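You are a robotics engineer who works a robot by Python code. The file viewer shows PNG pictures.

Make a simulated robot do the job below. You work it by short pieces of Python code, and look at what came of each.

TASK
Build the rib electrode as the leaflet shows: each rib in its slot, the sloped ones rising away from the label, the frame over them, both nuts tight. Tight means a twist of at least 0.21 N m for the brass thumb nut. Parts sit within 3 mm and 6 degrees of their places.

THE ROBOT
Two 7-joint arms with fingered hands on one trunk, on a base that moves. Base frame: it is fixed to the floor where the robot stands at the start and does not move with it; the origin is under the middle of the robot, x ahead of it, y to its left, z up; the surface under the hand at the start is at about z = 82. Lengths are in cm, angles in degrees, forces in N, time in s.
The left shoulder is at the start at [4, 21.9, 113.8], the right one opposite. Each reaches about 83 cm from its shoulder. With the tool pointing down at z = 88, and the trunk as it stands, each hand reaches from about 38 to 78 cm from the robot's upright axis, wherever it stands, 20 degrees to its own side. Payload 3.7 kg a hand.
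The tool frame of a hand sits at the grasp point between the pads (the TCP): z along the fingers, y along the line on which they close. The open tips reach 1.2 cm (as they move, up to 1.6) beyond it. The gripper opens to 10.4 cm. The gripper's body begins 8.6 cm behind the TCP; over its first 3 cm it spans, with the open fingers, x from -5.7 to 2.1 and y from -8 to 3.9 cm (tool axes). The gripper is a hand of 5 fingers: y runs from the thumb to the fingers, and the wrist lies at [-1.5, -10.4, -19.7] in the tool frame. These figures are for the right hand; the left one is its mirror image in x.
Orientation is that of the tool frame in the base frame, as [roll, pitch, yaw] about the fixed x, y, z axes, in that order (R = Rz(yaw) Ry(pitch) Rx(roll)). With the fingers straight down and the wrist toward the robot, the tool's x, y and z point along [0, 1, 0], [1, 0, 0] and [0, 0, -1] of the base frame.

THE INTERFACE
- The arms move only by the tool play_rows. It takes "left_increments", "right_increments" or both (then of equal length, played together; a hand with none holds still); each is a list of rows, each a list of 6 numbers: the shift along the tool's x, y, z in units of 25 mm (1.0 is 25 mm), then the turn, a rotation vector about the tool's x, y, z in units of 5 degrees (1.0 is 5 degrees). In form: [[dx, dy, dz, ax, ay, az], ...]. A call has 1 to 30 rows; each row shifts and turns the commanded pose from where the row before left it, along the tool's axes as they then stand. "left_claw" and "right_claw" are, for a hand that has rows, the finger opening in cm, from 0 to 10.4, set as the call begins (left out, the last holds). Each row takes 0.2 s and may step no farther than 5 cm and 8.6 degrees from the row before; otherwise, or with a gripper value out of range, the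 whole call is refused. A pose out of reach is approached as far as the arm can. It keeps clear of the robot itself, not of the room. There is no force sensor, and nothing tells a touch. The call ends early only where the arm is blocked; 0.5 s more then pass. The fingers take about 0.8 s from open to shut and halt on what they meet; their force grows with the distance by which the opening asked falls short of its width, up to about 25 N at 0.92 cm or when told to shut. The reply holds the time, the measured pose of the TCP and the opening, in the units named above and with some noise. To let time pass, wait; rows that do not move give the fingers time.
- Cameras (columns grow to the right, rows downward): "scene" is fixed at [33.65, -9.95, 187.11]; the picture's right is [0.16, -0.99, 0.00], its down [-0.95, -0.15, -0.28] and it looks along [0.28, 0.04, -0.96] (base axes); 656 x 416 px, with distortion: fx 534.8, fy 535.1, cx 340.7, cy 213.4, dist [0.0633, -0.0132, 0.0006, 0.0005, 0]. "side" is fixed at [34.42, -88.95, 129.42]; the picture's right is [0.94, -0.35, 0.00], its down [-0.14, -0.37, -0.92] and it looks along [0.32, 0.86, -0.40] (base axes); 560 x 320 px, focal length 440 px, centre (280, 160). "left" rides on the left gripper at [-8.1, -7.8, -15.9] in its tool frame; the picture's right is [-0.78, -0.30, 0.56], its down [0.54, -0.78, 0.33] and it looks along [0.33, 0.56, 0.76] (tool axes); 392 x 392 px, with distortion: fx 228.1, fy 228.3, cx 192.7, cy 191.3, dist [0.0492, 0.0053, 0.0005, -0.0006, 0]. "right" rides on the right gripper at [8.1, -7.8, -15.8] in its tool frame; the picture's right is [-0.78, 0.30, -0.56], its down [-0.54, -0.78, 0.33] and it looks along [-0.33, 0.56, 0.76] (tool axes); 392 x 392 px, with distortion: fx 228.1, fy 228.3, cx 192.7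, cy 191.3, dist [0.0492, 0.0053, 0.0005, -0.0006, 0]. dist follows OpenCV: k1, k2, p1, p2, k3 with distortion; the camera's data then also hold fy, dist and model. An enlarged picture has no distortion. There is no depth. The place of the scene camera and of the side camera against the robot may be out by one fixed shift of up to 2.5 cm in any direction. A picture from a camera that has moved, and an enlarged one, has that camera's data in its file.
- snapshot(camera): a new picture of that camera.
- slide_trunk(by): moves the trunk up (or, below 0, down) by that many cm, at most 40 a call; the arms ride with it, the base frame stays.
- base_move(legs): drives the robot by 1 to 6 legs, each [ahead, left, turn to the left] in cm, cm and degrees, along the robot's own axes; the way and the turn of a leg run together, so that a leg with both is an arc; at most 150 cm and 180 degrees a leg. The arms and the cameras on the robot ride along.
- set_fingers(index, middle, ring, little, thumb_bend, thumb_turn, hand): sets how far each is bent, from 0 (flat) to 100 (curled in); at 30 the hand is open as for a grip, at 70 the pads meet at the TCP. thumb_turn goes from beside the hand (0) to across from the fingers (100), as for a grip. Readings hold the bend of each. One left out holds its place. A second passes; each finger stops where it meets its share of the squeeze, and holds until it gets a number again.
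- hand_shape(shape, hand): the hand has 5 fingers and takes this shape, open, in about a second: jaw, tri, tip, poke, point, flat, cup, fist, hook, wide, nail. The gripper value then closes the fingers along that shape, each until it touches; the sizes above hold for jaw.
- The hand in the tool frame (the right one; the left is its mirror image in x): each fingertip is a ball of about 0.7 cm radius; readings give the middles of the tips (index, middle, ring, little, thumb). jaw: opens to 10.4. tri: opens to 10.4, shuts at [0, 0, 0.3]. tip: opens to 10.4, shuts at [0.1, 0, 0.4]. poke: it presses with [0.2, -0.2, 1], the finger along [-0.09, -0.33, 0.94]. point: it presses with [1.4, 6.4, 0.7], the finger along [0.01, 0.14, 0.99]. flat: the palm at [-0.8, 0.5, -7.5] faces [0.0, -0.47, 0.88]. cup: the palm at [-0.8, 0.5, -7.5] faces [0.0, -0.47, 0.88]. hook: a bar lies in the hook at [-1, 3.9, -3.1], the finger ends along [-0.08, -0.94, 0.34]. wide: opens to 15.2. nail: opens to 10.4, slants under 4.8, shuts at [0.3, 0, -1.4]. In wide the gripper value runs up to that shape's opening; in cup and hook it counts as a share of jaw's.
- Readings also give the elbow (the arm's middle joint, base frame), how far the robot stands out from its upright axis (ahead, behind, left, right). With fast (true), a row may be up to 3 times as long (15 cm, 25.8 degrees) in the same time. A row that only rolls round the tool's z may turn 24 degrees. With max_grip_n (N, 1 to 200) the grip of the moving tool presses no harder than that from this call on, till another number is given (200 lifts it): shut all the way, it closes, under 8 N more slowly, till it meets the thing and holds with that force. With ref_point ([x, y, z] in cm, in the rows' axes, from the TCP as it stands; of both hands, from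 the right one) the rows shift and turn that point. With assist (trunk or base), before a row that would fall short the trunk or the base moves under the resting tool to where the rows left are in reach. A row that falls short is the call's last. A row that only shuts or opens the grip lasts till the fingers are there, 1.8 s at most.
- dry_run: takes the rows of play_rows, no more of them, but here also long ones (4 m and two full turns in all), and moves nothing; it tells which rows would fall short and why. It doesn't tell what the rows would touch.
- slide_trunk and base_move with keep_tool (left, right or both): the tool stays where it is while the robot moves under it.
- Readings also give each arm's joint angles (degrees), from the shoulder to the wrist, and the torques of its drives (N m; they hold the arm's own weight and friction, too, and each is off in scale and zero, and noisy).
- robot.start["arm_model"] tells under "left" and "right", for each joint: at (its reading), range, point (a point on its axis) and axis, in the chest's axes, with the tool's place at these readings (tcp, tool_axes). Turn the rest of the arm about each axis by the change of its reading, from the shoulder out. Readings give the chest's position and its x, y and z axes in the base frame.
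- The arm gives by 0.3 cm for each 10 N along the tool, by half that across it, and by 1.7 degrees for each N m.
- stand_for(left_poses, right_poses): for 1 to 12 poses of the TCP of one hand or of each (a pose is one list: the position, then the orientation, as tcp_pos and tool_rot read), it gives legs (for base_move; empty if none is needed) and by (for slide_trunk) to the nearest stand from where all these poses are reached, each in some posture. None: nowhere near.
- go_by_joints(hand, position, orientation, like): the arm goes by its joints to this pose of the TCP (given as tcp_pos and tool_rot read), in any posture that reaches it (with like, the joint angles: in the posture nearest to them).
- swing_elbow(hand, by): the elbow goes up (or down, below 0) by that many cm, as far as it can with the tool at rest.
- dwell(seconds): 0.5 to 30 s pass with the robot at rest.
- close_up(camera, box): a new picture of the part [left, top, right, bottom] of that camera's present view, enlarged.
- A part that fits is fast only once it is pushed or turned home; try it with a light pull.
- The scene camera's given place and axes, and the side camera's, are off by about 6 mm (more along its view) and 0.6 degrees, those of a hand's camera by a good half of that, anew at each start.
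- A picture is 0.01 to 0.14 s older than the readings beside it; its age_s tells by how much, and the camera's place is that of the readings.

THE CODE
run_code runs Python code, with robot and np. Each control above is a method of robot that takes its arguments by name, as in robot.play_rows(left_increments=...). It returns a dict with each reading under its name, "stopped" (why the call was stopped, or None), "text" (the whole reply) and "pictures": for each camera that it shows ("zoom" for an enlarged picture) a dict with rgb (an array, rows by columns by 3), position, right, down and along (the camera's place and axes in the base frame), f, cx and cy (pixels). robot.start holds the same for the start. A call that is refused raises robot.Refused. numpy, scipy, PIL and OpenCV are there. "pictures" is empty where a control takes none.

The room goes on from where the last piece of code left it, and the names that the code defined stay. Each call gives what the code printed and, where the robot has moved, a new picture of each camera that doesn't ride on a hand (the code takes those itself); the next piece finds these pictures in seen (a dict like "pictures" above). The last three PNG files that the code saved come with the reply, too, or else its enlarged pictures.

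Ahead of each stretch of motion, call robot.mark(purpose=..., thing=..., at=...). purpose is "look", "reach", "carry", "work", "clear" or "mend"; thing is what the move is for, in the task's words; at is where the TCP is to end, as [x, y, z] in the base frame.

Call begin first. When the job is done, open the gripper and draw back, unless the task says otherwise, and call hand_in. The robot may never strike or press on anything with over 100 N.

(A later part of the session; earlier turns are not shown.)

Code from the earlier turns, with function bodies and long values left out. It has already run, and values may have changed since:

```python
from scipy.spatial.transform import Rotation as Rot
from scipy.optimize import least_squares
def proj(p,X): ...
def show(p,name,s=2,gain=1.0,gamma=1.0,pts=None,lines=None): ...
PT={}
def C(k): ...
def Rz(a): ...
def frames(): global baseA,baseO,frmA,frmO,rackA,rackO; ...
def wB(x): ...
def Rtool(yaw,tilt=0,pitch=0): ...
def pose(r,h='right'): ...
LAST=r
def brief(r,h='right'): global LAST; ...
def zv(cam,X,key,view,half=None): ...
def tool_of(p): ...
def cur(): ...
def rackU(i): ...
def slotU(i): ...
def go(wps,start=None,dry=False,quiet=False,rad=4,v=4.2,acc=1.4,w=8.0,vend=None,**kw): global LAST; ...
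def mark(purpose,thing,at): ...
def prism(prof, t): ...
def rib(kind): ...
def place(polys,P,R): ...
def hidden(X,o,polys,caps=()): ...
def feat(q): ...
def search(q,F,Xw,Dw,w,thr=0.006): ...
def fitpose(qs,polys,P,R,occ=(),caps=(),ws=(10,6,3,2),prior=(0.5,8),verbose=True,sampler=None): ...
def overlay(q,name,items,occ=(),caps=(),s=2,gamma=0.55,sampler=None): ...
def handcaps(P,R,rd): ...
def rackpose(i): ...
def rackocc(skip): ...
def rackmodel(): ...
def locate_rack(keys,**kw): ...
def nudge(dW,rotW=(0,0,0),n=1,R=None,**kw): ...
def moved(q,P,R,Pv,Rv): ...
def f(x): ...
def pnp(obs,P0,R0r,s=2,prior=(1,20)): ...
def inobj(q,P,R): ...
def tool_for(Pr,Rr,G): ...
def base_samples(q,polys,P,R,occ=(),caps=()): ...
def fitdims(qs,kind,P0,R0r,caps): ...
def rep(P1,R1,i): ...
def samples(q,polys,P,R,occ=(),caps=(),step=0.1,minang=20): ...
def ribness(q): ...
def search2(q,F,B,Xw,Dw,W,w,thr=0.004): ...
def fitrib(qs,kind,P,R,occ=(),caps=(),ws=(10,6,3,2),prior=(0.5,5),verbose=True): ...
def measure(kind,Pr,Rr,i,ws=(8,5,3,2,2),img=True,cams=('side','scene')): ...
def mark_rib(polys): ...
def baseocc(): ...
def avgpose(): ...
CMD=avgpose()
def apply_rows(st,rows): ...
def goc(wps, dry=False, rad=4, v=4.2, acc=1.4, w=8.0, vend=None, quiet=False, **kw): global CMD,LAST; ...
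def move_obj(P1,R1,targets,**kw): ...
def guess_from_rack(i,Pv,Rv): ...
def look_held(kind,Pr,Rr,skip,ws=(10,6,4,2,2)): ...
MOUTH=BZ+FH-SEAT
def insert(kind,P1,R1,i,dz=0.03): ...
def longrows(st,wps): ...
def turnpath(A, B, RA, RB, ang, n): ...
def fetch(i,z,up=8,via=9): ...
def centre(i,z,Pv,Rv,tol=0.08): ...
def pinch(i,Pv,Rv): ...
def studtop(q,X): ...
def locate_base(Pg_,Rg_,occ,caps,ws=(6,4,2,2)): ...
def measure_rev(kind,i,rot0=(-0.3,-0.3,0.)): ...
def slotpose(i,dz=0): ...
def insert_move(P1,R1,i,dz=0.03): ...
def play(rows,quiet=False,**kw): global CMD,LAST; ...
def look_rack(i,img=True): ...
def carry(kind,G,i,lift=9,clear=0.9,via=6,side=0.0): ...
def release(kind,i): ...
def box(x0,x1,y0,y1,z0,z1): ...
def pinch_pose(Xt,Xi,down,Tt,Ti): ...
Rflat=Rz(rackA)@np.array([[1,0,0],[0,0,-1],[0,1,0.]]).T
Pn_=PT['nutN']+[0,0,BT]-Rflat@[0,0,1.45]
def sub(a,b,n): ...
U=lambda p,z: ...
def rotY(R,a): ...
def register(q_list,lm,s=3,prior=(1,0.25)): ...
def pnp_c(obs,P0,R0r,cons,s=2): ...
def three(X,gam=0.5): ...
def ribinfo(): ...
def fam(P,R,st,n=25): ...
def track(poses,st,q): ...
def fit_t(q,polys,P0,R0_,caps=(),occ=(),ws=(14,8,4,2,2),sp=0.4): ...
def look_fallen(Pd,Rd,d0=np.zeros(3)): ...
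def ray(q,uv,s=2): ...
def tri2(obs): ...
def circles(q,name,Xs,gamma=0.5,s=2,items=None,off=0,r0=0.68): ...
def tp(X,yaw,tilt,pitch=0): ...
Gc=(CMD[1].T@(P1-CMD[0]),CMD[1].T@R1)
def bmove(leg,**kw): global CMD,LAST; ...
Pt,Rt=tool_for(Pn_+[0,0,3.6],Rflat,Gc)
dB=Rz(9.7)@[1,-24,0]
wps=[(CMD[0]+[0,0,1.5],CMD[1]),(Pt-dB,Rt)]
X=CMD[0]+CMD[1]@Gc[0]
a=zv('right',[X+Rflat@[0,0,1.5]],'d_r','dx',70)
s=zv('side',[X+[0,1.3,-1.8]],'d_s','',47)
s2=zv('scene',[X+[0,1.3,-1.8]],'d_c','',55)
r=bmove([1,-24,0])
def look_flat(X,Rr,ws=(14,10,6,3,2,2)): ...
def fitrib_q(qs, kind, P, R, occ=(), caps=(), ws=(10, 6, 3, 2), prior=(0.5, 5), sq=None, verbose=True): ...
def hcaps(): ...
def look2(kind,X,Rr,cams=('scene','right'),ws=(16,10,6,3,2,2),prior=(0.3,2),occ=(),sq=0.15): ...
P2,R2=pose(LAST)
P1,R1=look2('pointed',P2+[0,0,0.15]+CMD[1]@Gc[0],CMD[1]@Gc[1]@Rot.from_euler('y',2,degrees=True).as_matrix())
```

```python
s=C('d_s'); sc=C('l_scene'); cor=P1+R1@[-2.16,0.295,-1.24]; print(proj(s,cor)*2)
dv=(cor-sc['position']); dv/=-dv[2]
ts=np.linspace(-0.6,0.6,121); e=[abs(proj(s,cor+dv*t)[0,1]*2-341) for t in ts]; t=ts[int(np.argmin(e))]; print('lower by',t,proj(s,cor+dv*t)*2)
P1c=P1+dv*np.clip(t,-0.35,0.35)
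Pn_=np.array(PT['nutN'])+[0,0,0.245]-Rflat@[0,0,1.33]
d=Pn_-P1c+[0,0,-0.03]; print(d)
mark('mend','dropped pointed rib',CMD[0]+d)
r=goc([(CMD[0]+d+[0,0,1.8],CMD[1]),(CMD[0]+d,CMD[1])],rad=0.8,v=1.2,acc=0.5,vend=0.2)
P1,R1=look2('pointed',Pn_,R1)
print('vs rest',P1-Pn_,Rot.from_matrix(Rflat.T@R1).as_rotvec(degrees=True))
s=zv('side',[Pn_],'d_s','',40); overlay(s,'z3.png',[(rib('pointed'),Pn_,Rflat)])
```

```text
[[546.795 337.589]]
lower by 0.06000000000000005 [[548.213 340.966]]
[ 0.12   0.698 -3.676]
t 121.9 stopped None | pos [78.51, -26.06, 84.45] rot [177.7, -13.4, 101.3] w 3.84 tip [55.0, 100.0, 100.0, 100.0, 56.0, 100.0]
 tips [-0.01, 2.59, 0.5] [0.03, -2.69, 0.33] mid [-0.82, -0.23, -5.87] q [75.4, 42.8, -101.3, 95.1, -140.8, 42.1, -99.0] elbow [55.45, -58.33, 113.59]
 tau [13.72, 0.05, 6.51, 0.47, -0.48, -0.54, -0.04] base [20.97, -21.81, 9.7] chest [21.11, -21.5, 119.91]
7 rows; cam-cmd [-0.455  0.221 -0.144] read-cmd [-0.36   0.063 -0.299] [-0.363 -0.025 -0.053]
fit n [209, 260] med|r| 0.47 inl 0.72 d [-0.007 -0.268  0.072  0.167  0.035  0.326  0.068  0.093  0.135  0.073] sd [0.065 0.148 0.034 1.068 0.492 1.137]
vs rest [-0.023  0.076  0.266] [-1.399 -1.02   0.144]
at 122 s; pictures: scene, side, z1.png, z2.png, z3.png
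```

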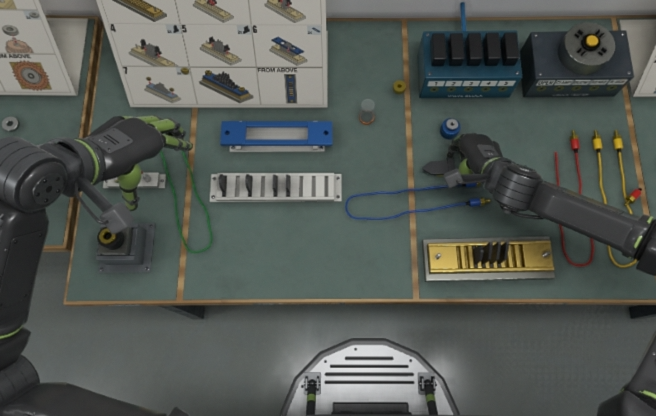

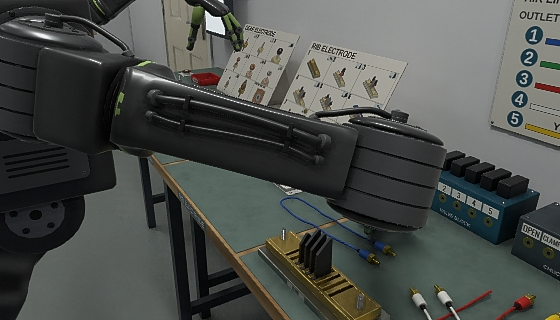

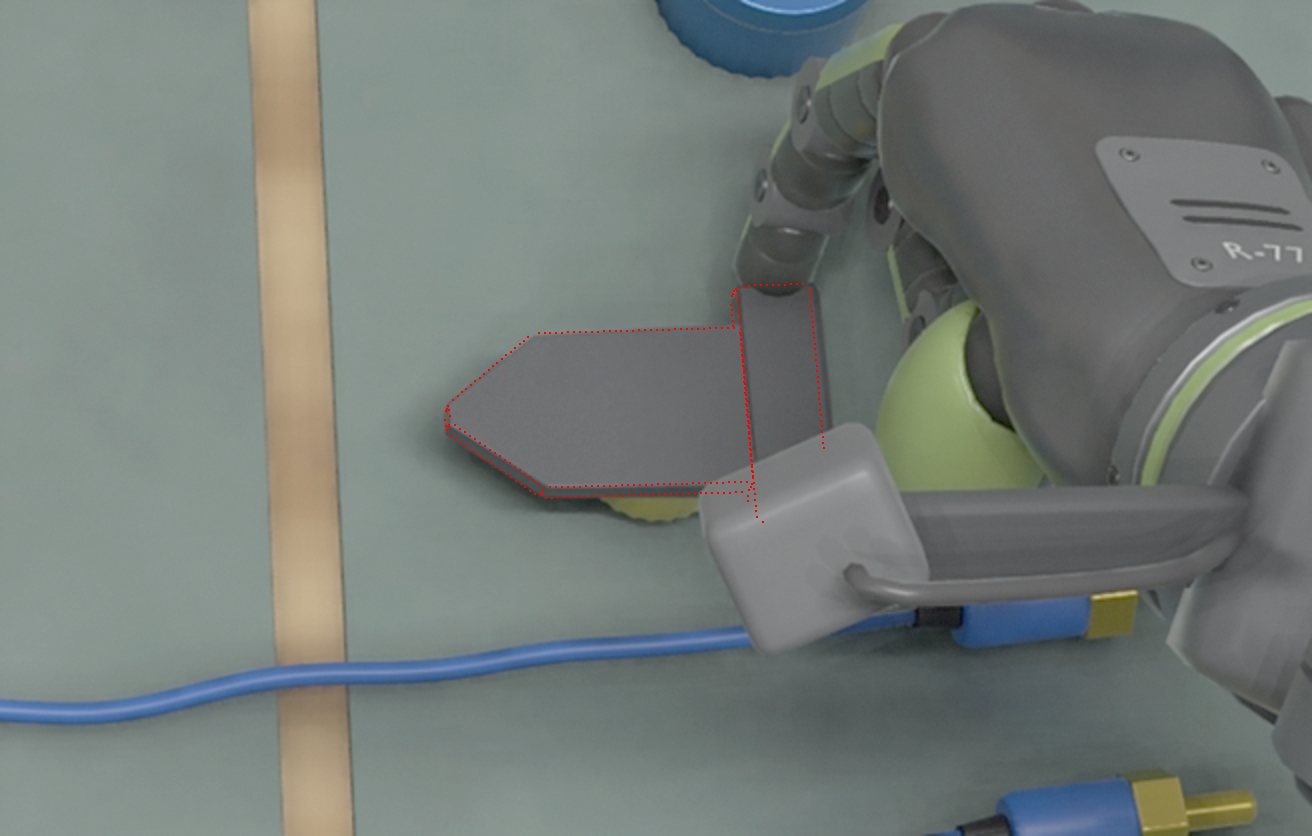

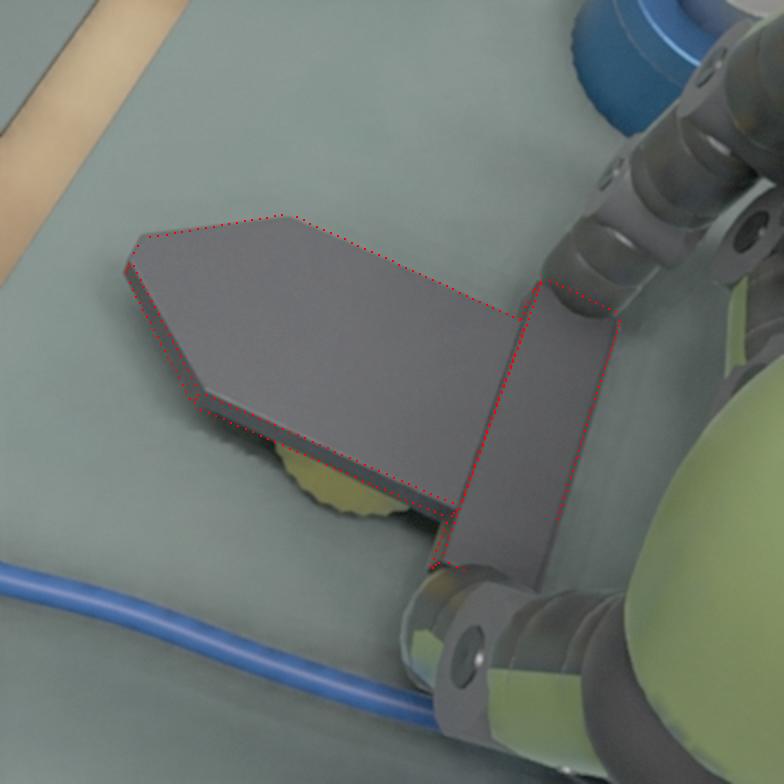

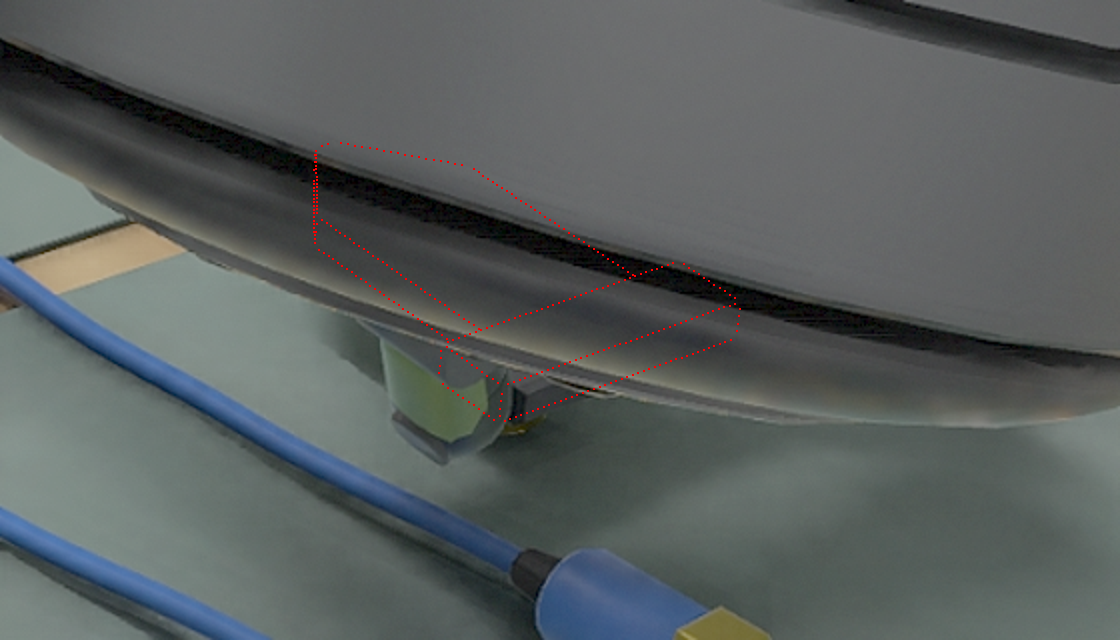

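```python
OFF2=np.array([-0.40,0.15,-0.15])   # real minus commanded, at this stand
PIN2=np.array([0.02,0,0.85])
Rre=Rtool(9.5,-55); Xp=Pn_+Rflat@[0,0,2.85]; Pre=Xp-Rre@PIN2-OFF2
A=(CMD[0]+[0,0,2.6],CMD[1]); B=(Pre+[0,0,2.8],Rre); Cc=(Pre+[0,0,1.3],Rre)
goc([A,B,Cc,(Pre,Rre)],dry=True,rad=1.2)
S7=tp(wB([0,slotU(7),87.9]),baseA,35)
print(robot.dry_run(right_increments=longrows(CMD,[A]+sub(A,B,4)+[(Pre,Rre),U((Pre,Rre),8)]+sub(U((Pre,Rre),8),U(S7,8),6)+[S7]))['text'])
```

```text
13 every row is in reach
right fingertips at the last pose, as now bent (base frame): [[80.0, -21.7, 84.1], [76.5, -17.6, 88.5], [76.3, -17.9, 90.2], [76.3, -18.3, 91.4], [74.8, -22.5, 84.2]]
every row is in reach
right fingertips at the last pose, as now bent (base frame): [[63.5, -37.7, 88.1], [61.6, -42.5, 92.8], [61.8, -44.2, 92.5], [61.9, -45.5, 92.1], [58.4, -38.8, 88.2]]
at 122 s; pictures: scene, side
```

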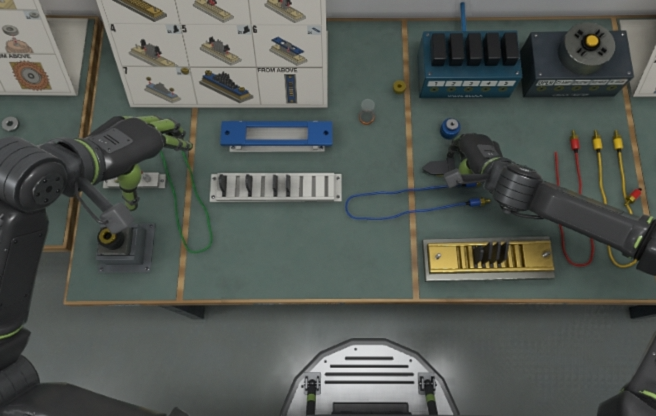

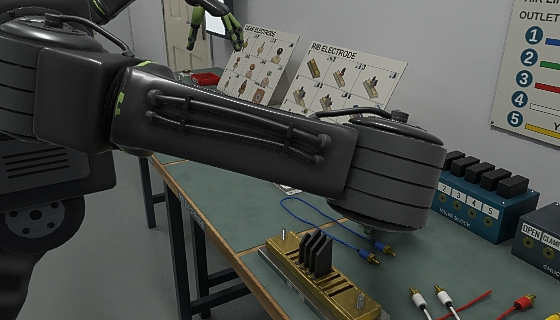

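```python
mark('mend','dropped pointed rib',Xp-Rre@PIN2)
r=play([[0]*6],right_claw=5.4)
r=goc([A,B,Cc],rad=1.2,v=2.5,acc=0.8,vend=0.5)
P1,R1=look2('pointed',Pn_,Rflat,cams=('scene','side'))
print('vs rest',P1-Pn_,Rot.from_matrix(Rflat.T@R1).as_rotvec(degrees=True))
a=zv('right',[Xp],'d_r','dx',60); show(a,'z3.png',gamma=0.5)
```

```text
t 123.2 stopped None | pos [78.51, -26.06, 84.44] rot [177.7, -13.4, 101.3] w 5.47 tip [49.0, 93.0, 97.0, 98.0, 48.0, 100.0]
 tips [-0.04, 3.39, 0.41] [0.03, -3.52, 0.3] mid [-0.91, -0.32, -4.71] q [75.4, 42.8, -101.3, 95.1, -140.8, 42.1, -98.9] elbow [55.45, -58.33, 113.59]
 tau [14.18, 0.29, 6.52, 0.45, -0.47, -0.47, -0.06] base [20.98, -21.81, 9.7] chest [21.11, -21.5, 119.91]
t 126.4 stopped None | pos [77.39, -21.91, 85.69] rot [-179.6, 55.2, 99.5] w 5.47 tip [49.0, 93.0, 95.0, 96.0, 48.0, 100.0]
 tips [-0.04, 3.39, 0.41] [0.03, -3.52, 0.3] mid [-0.88, -0.41, -4.77] q [76.8, -3.2, -115.2, 63.7, -144.2, 99.3, -119.5] elbow [58.09, -33.89, 111.88]
 tau [16.28, -1.81, 3.95, -0.84, -0.89, 0.55, 0.05] base [20.97, -21.81, 9.7] chest [21.07, -21.38, 119.82]
14 rows; cam-cmd [-0.466  0.291 -0.217] read-cmd [-0.379  0.04  -0.149] [-0.235  0.193 -0.328]
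fit n [238, 295] med|r| 0.37 inl 0.74 d [ 0.063 -0.036 -0.033 -0.021 -2.011 -0.45   0.139  0.     0.     0.   ] sd [0.021 0.019 0.016 0.443 0.443 0.534]
vs rest [ 0.068 -0.022  0.036] [-0.021 -2.011 -0.45 ]
at 126 s; pictures: scene, side, z1.png, z2.png, z3.png
```

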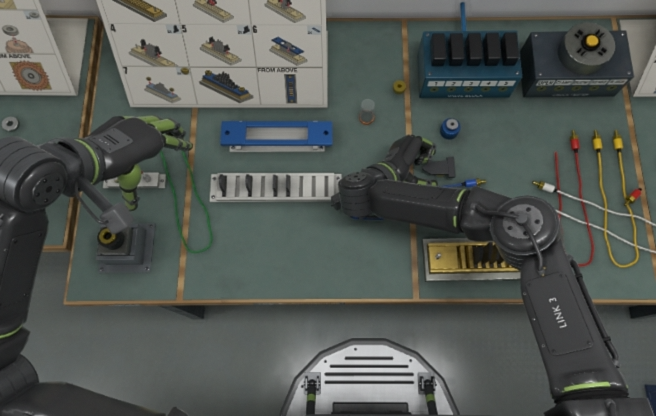

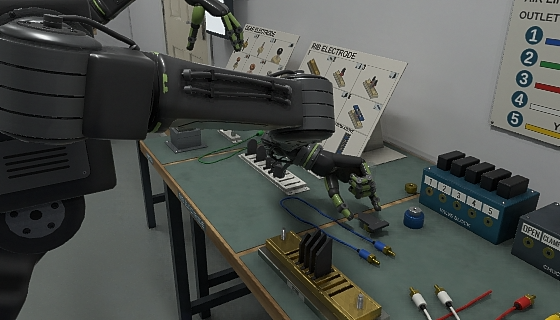

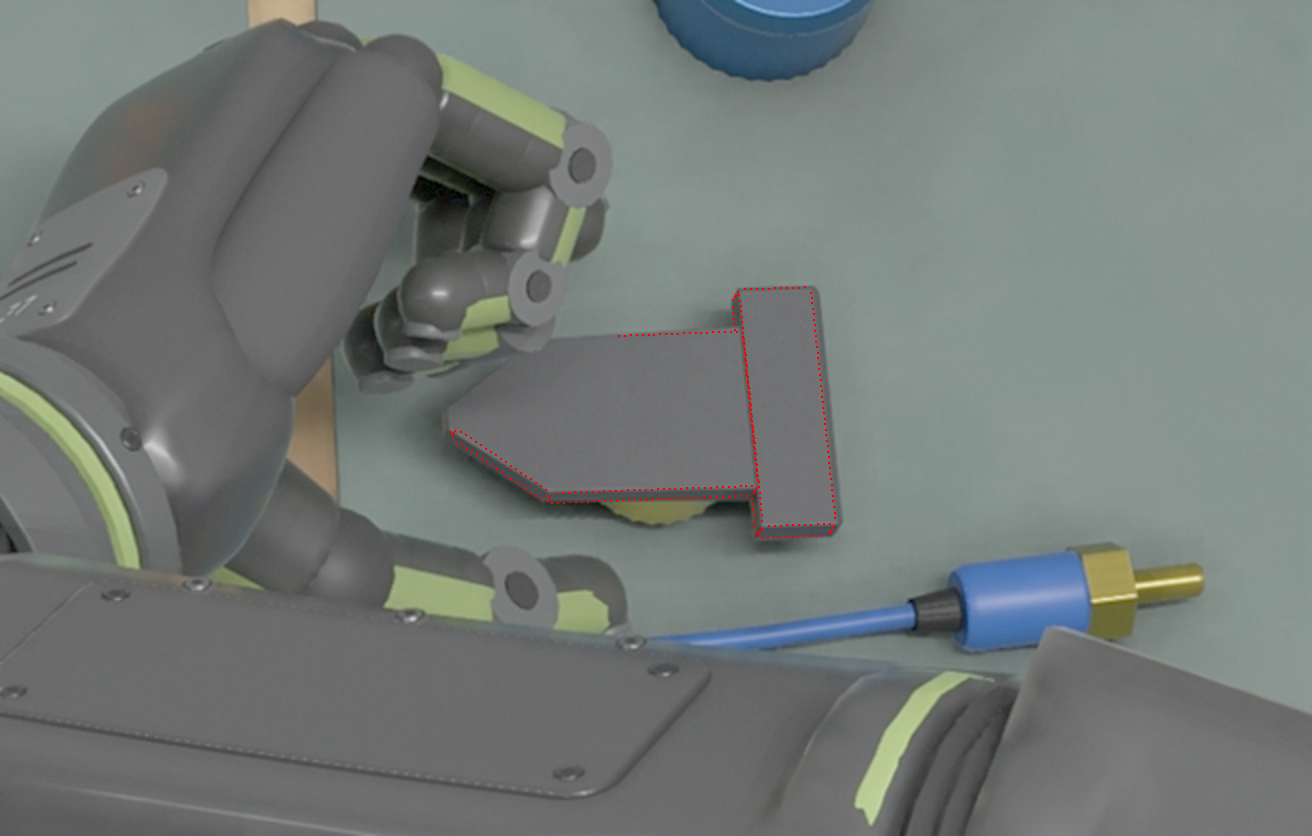

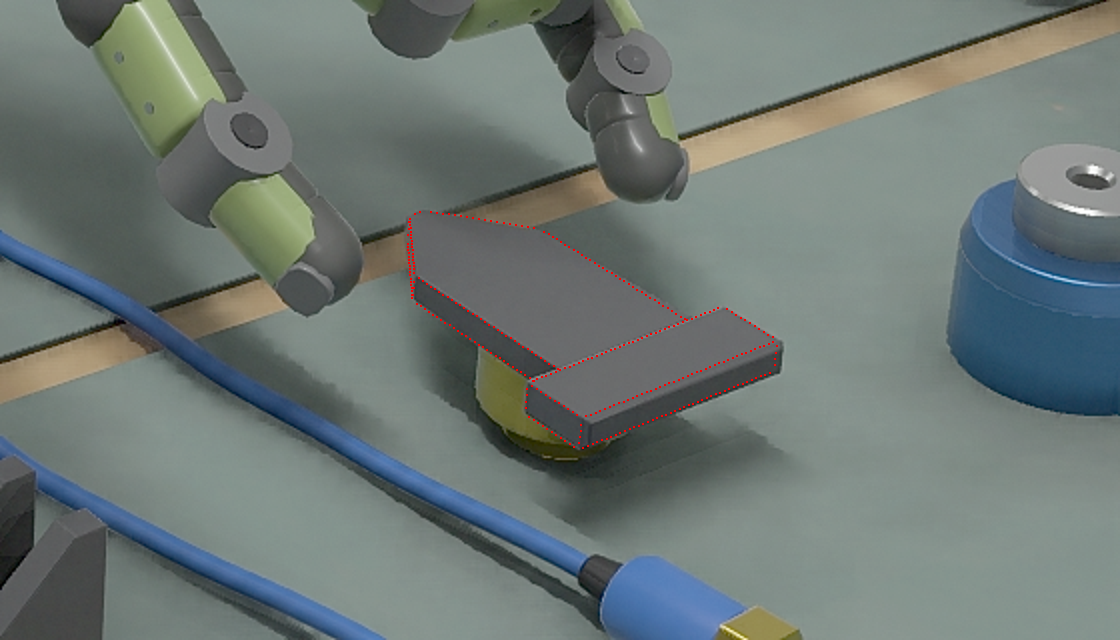

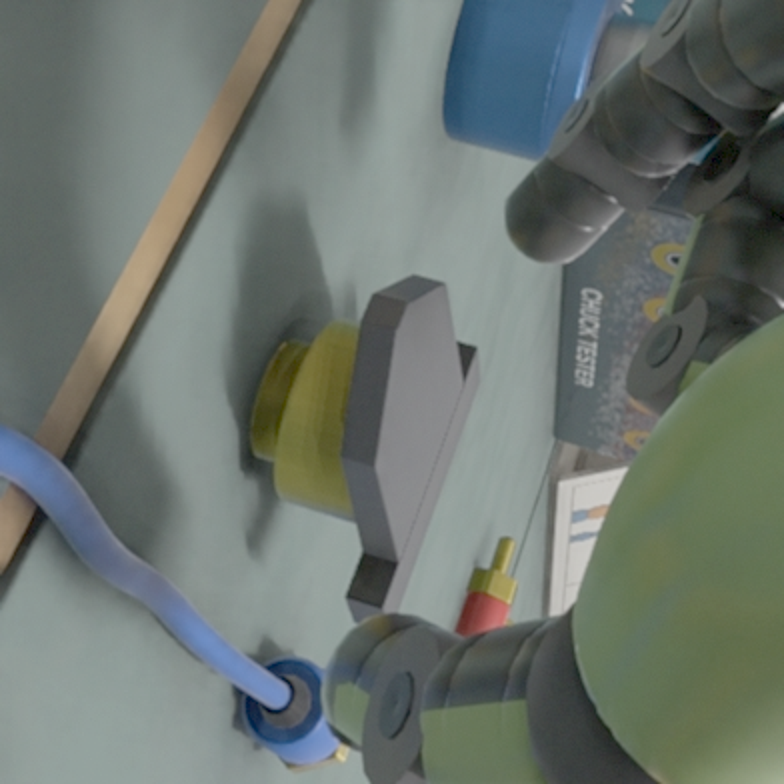

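```python
Pq,Rq=P1,R1
qs,qc=C('l_side'),C('l_scene'); qr=C('d_r'); P,R,caps,big=hcaps()
Ph=fit_t(qr,rib('pointed'),Pq,Rq,caps=caps,ws=(20,14,8,4,2,2),sp=0.2)
Bi=tri2([(qs,(637,160),0),(qc,(572,228),0),(qr,(549,218),Pq-Ph)]); Bt=tri2([(qs,(313,258),0),(qc,(585,600),0),(qr,(380,672),Pq-Ph)])
for X in (Bi,Bt): print(Rq.T@(X-Pq),CMD[1].T@(X-CMD[0]-OFF2))
circles(qr,'z1.png',[Bi,Bt],items=[(rib('pointed'),Ph,Rq)],off=Ph-Pq)
a=zv('side',[P+R@[8.1,-7.8,-15.8]],'t1','',47); circles(a,'z2.png',[P+R@[8.1,-7.8,-15.8]],r0=2.0); print(P+R@[8.1,-7.8,-15.8])
```

```text
fit_t [-0.092  0.444  0.151] med 0.36
miss [0.1, 0.04, 0.1]
miss [0.13, 0.12, 0.12]
[ 3.02  -1.236  3.019] [0.173 2.964 0.642]
[-3.679 -1.243  3.472] [ 0.313 -3.748  0.522]
z1.png [556. 218.] 47
z1.png [388. 679.] 58
z2.png [560. 320.] 108
[66.79 -5.54 88.02]
at 126 s; pictures: z1.png, z2.png
```

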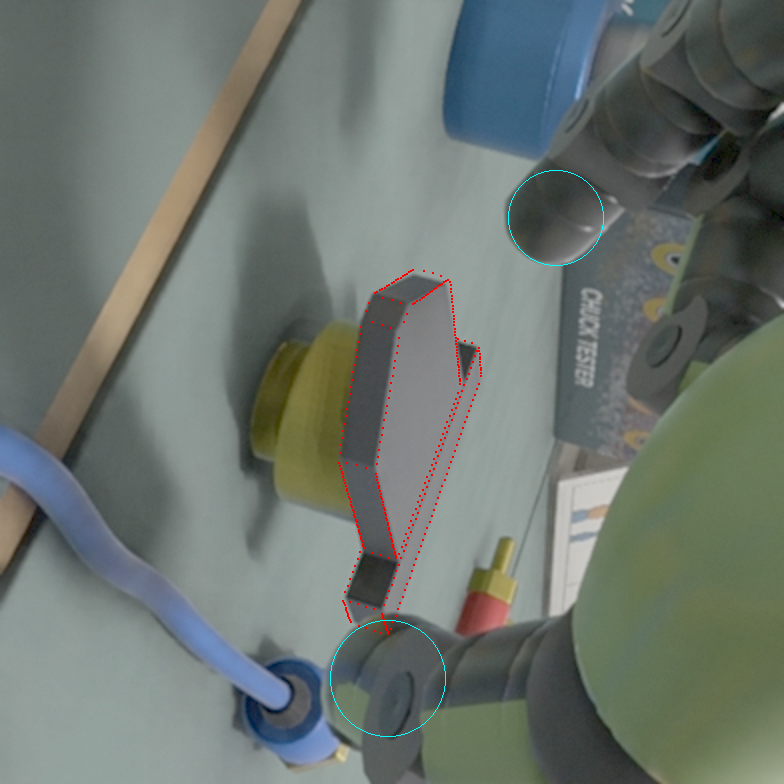

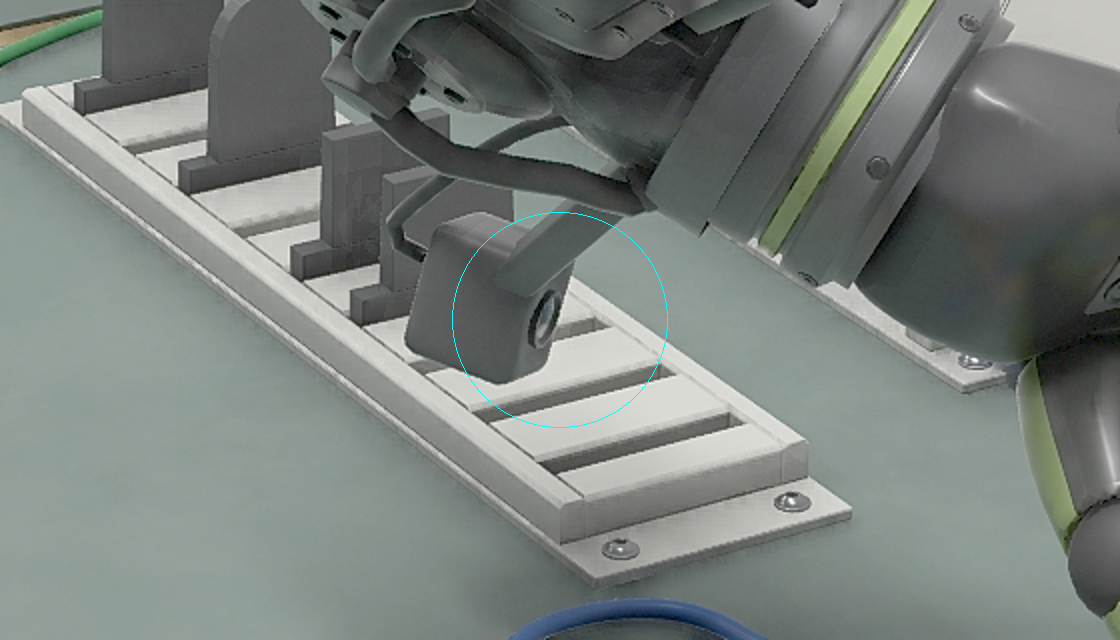

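```python
Tt,Ti=CMD[1].T@(Bt-CMD[0]),CMD[1].T@(Bi-CMD[0])
Pc,Rc=pinch_pose(Pq+Rq@[-3.43,-0.02,2.8],Pq+Rq@[3.28,-0.02,2.75],CMD[1][:,2],Tt,Ti); print(Pc-CMD[0],Rot.from_matrix(Rc@CMD[1].T).as_rotvec(degrees=True))
r=goc([(Pc+[0,0,0.6],Rc),(Pc,Rc)],rad=0.4,v=0.6,acc=0.3,w=3,right_claw=4.0)
X=Pq+Rq@[0,0,2.75]; Bs=[Pq+Rq@[2.55,0,2.75],Pq+Rq@[-2.7,0,2.8]]
qs=zv('side',[X],'l_side','',40); qc=zv('scene',[X],'l_scene','',55); qr=zv('right',[X],'d_r','dx',55)
circles(qs,'z1.png',Bs,items=[(rib('pointed'),Pq,Rq)]); circles(qc,'z2.png',Bs,items=[(rib('pointed'),Pq,Rq)]); show(qr,'z3.png',gamma=0.5)
```

```text
[ 0.338 -0.363 -1.216] [-0.001 -0.063  3.447]
t 127.5 stopped None | pos [77.75, -22.3, 84.42] rot [-179.6, 55.4, 103.4] w 4.03 tip [55.0, 93.0, 95.0, 96.0, 55.0, 100.0]
 tips [0.0, 2.56, 0.38] [-0.02, -2.84, 0.32] mid [-0.88, -0.41, -4.77] q [75.3, -1.4, -115.3, 65.6, -147.9, 97.0, -120.5] elbow [57.98, -34.76, 111.18]
 tau [15.54, -1.92, 4.09, -0.68, -0.84, 0.5, 0.04] base [20.98, -21.81, 9.7] chest [21.06, -21.37, 119.82]
4 rows; cam-cmd [-0.37   0.285 -0.19 ] read-cmd [-0.357  0.013 -0.203] [-0.442  0.194  0.125]
z1.png [691. 270.] 47
z1.png [414. 373.] 48
z2.png [645. 280.] 39
z2.png [670. 567.] 40
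at 128 s; pictures: scene, side, z1.png, z2.png, z3.png
```

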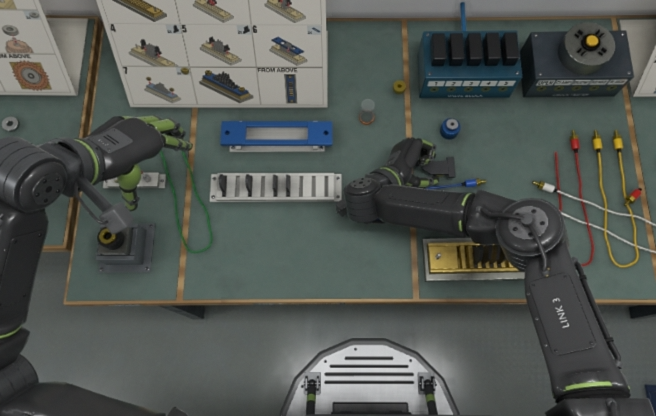

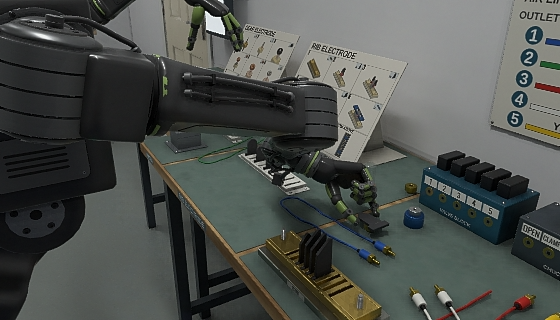

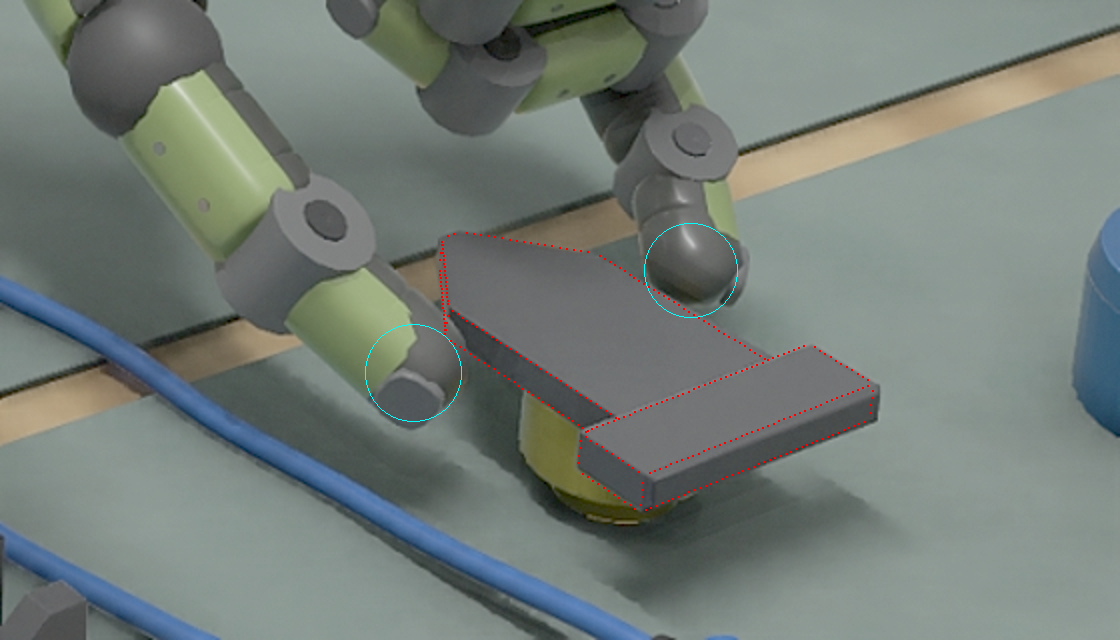

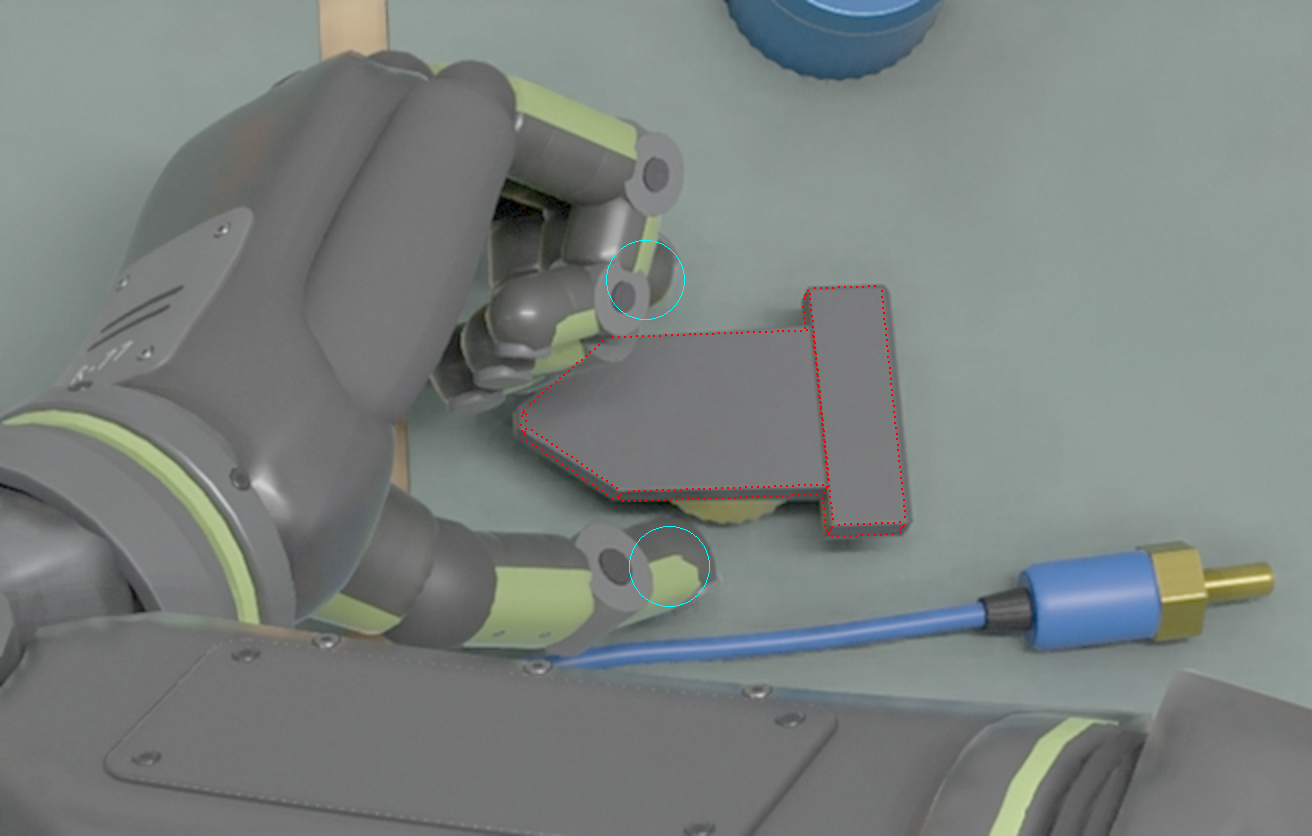

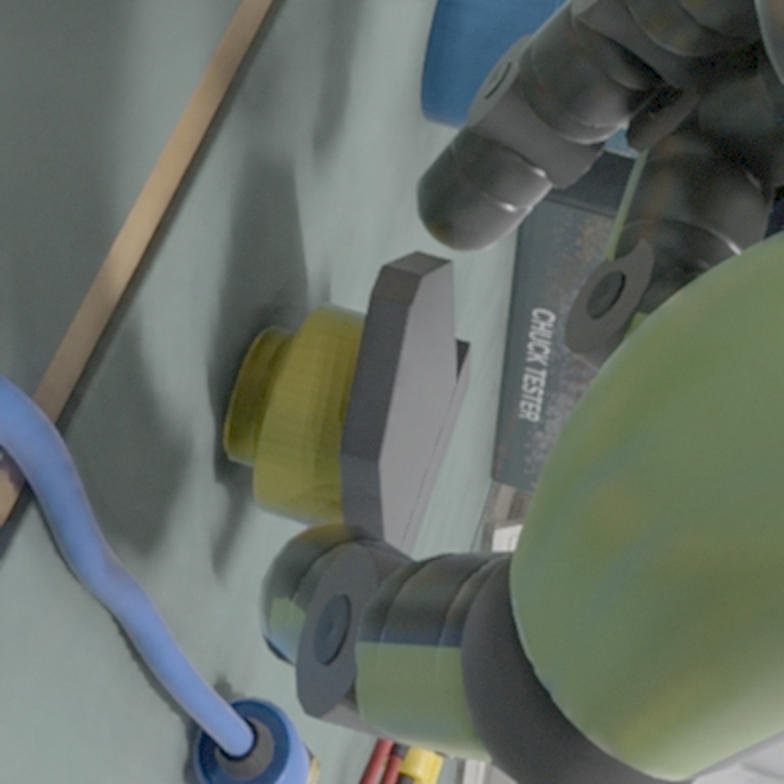

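```python
r=play([[0]*6],right_claw=0,max_grip_n=7)
P1,R1=look2('pointed',Pq,Rq,cams=('scene','side'))
print('vs rest',P1-Pq,Rot.from_matrix(Rq.T@R1).as_rotvec(degrees=True))
qr=zv('right',[X],'d_r','dx',55); show(qr,'z3.png',gamma=0.5)
```

```text
t 129.0 stopped None | pos [77.74, -22.3, 84.44] rot [-179.6, 55.4, 103.4] w 2.71 tip [60.0, 96.0, 98.0, 100.0, 60.0, 100.0]
 tips [0.1, 2.01, 0.44] [0.03, -1.87, 0.22] mid [-0.93, -0.44, -5.14] q [75.3, -1.4, -115.2, 65.6, -147.9, 97.0, -120.5] elbow [57.98, -34.76, 111.18]
 tau [15.79, -2.05, 4.16, -0.97, -0.82, 0.49, 0.01] base [20.97, -21.81, 9.7] chest [21.06, -21.37, 119.82]
fit n [167, 222] med|r| 0.39 inl 0.74 d [ 0.033 -0.011  0.031  0.027  2.22   0.49   0.093  0.     0.     0.   ] sd [0.026 0.02  0.017 0.497 0.632 0.576]
vs rest [0.026 0.037 0.011] [0.027 2.22  0.49 ]
at 129 s; pictures: scene, side, z1.png, z2.png, z3.png
```

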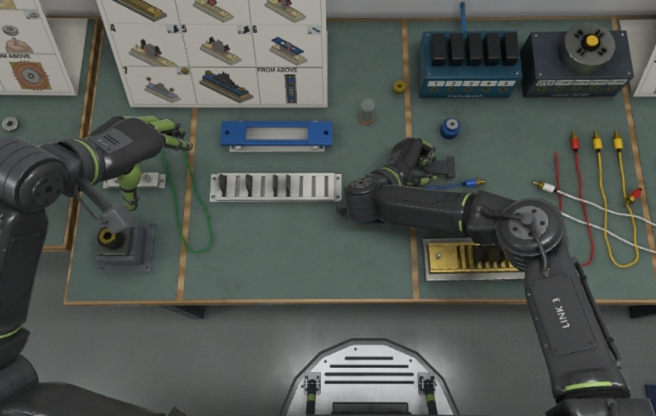

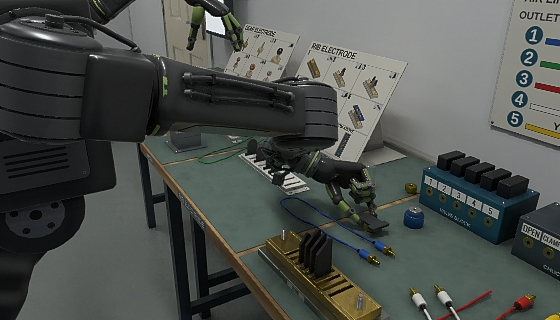

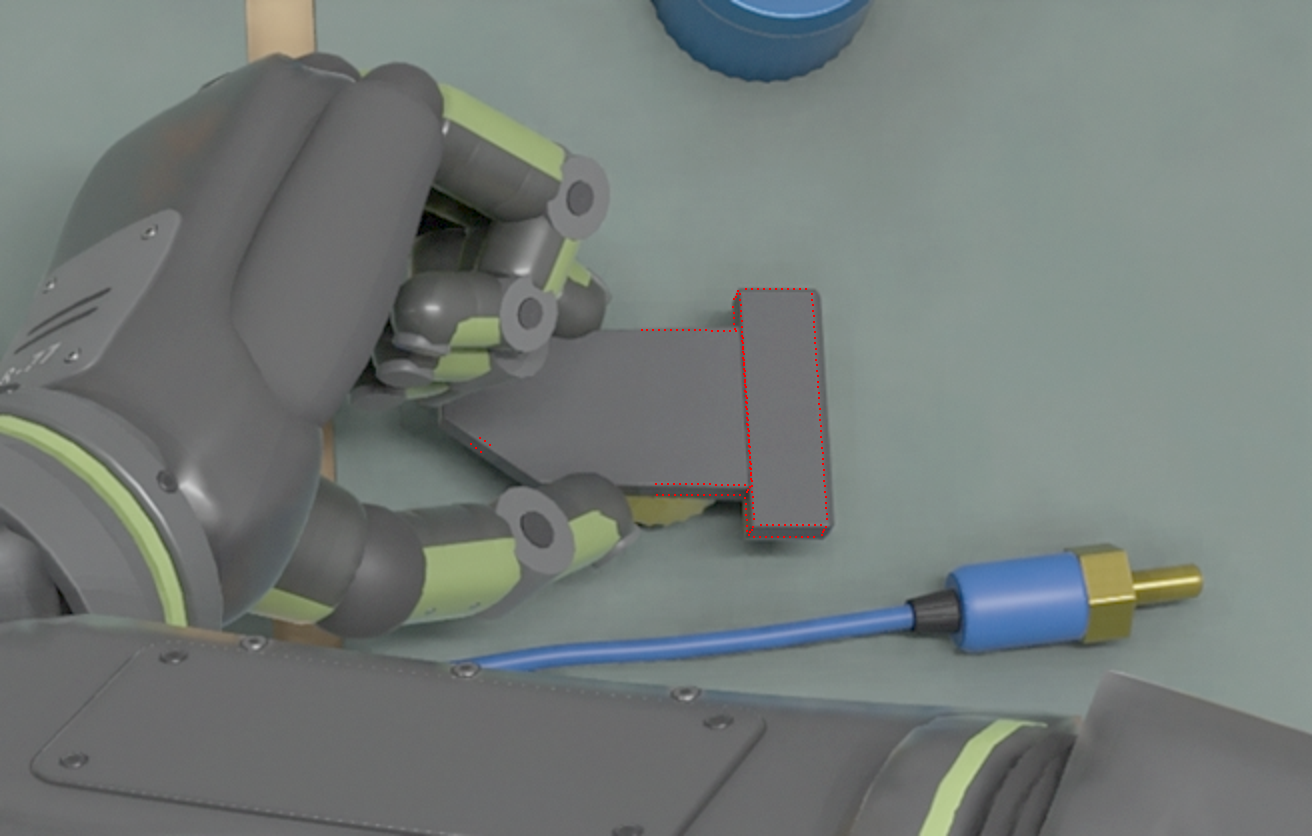

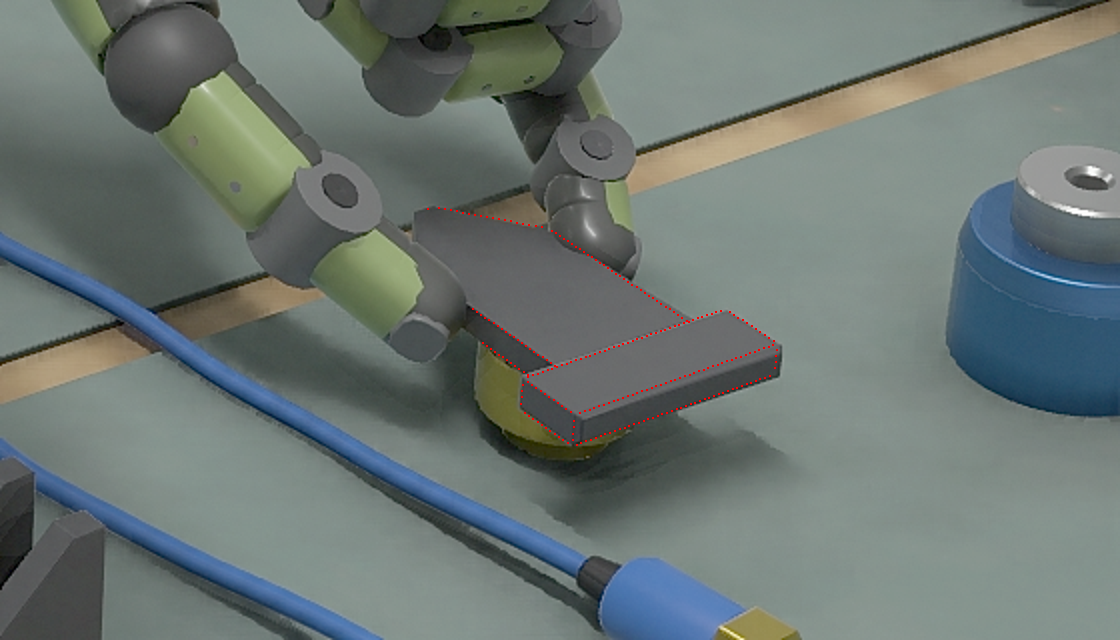

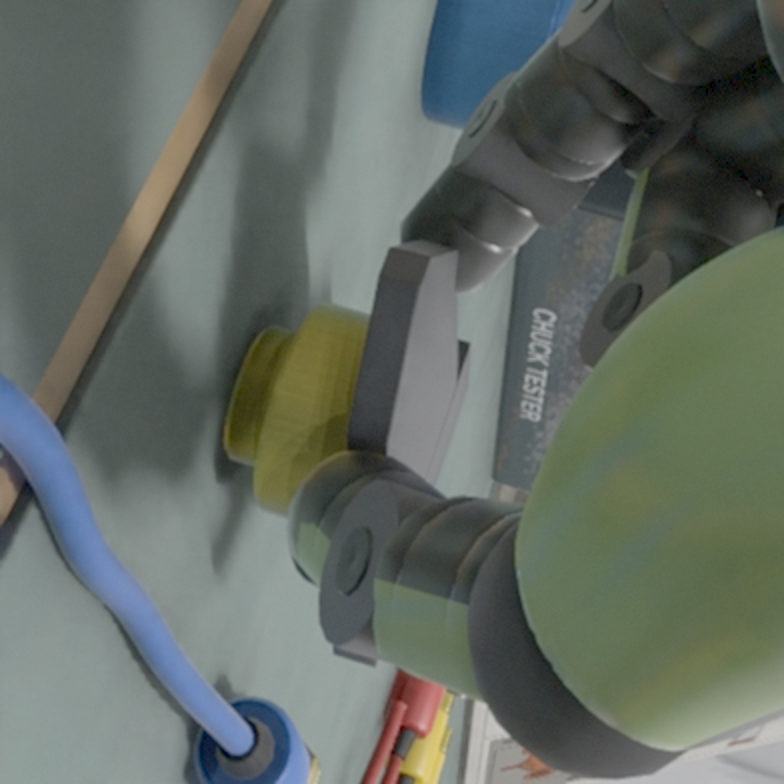

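```python
mark('carry','pointed rib',tp(wB([0,slotU(7),87.9]),baseA,35)[0])
r=goc([(CMD[0]+[0,0,2.0],CMD[1])],v=0.8,acc=0.4)
P1,R1=look2('pointed',P1+[0,0,2.0],R1,cams=('scene','side'))
print(P1-Pq,Rot.from_matrix(Rq.T@R1).as_rotvec(degrees=True))
Gc=(CMD[1].T@(P1-CMD[0]-OFF2),CMD[1].T@R1); print(Gc)
tg=slotpose(7,MOUTH+0.9); tg=(tg[0]+Rz(baseA)@[0,-0.6,0],tg[1])
Pt,Rt=tool_for(*tg,Gc); Pt=Pt-OFF2
Rm=CMD[1]@Rot.from_rotvec(Rot.from_matrix(CMD[1].T@Rt).as_rotvec()*0.2).as_matrix()
wps=[(CMD[0]+[-1,-1.5,6],Rm),(Pt+[0.5,-0.6,6.5],Rt),(Pt,Rt)]
goc(wps,dry=True,rad=3,acc=1.0,vend=0.8)
```

```text
t 130.2 stopped None | pos [77.8, -22.02, 86.39] rot [-179.5, 55.3, 103.4] w 2.71 tip [60.0, 100.0, 100.0, 100.0, 60.0, 100.0]
 tips [0.1, 2.01, 0.44] [0.03, -1.87, 0.22] mid [-0.89, -0.36, -5.87] q [77.8, -0.4, -114.4, 68.7, -146.6, 98.8, -121.1] elbow [58.82, -35.04, 112.58]
 tau [16.15, -2.26, 4.65, -1.05, -0.77, 0.59, -0.05] base [20.98, -21.81, 9.7] chest [21.06, -21.38, 119.83]
4 rows; cam-cmd [-0.356  0.376 -0.072] read-cmd [-0.307  0.293 -0.233] [-0.358  0.273  0.043]
fit n [181, 206] med|r| 0.34 inl 0.76 d [-0.002  0.165  0.056  2.594  1.264 -0.236  0.109  0.     0.     0.   ] sd [0.021 0.019 0.018 0.515 0.6   0.589]
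[0.014 0.092 1.846] [2.611 3.495 0.203]
(array([-1.17 , -0.349,  2.903]), array([[-0.047,  0.844,  0.534],
       [ 0.997,  0.005,  0.08 ],
       [ 0.064,  0.536, -0.842]]))
17 every row is in reach
right fingertips at the last pose, as now bent (base frame): [[63.6, -38.5, 90.1], [61.8, -43.2, 94.8], [61.9, -44.8, 94.4], [62.1, -46.1, 94.2], [59.8, -39.5, 90.0]]
at 130 s; pictures: scene, side, z1.png, z2.png
```

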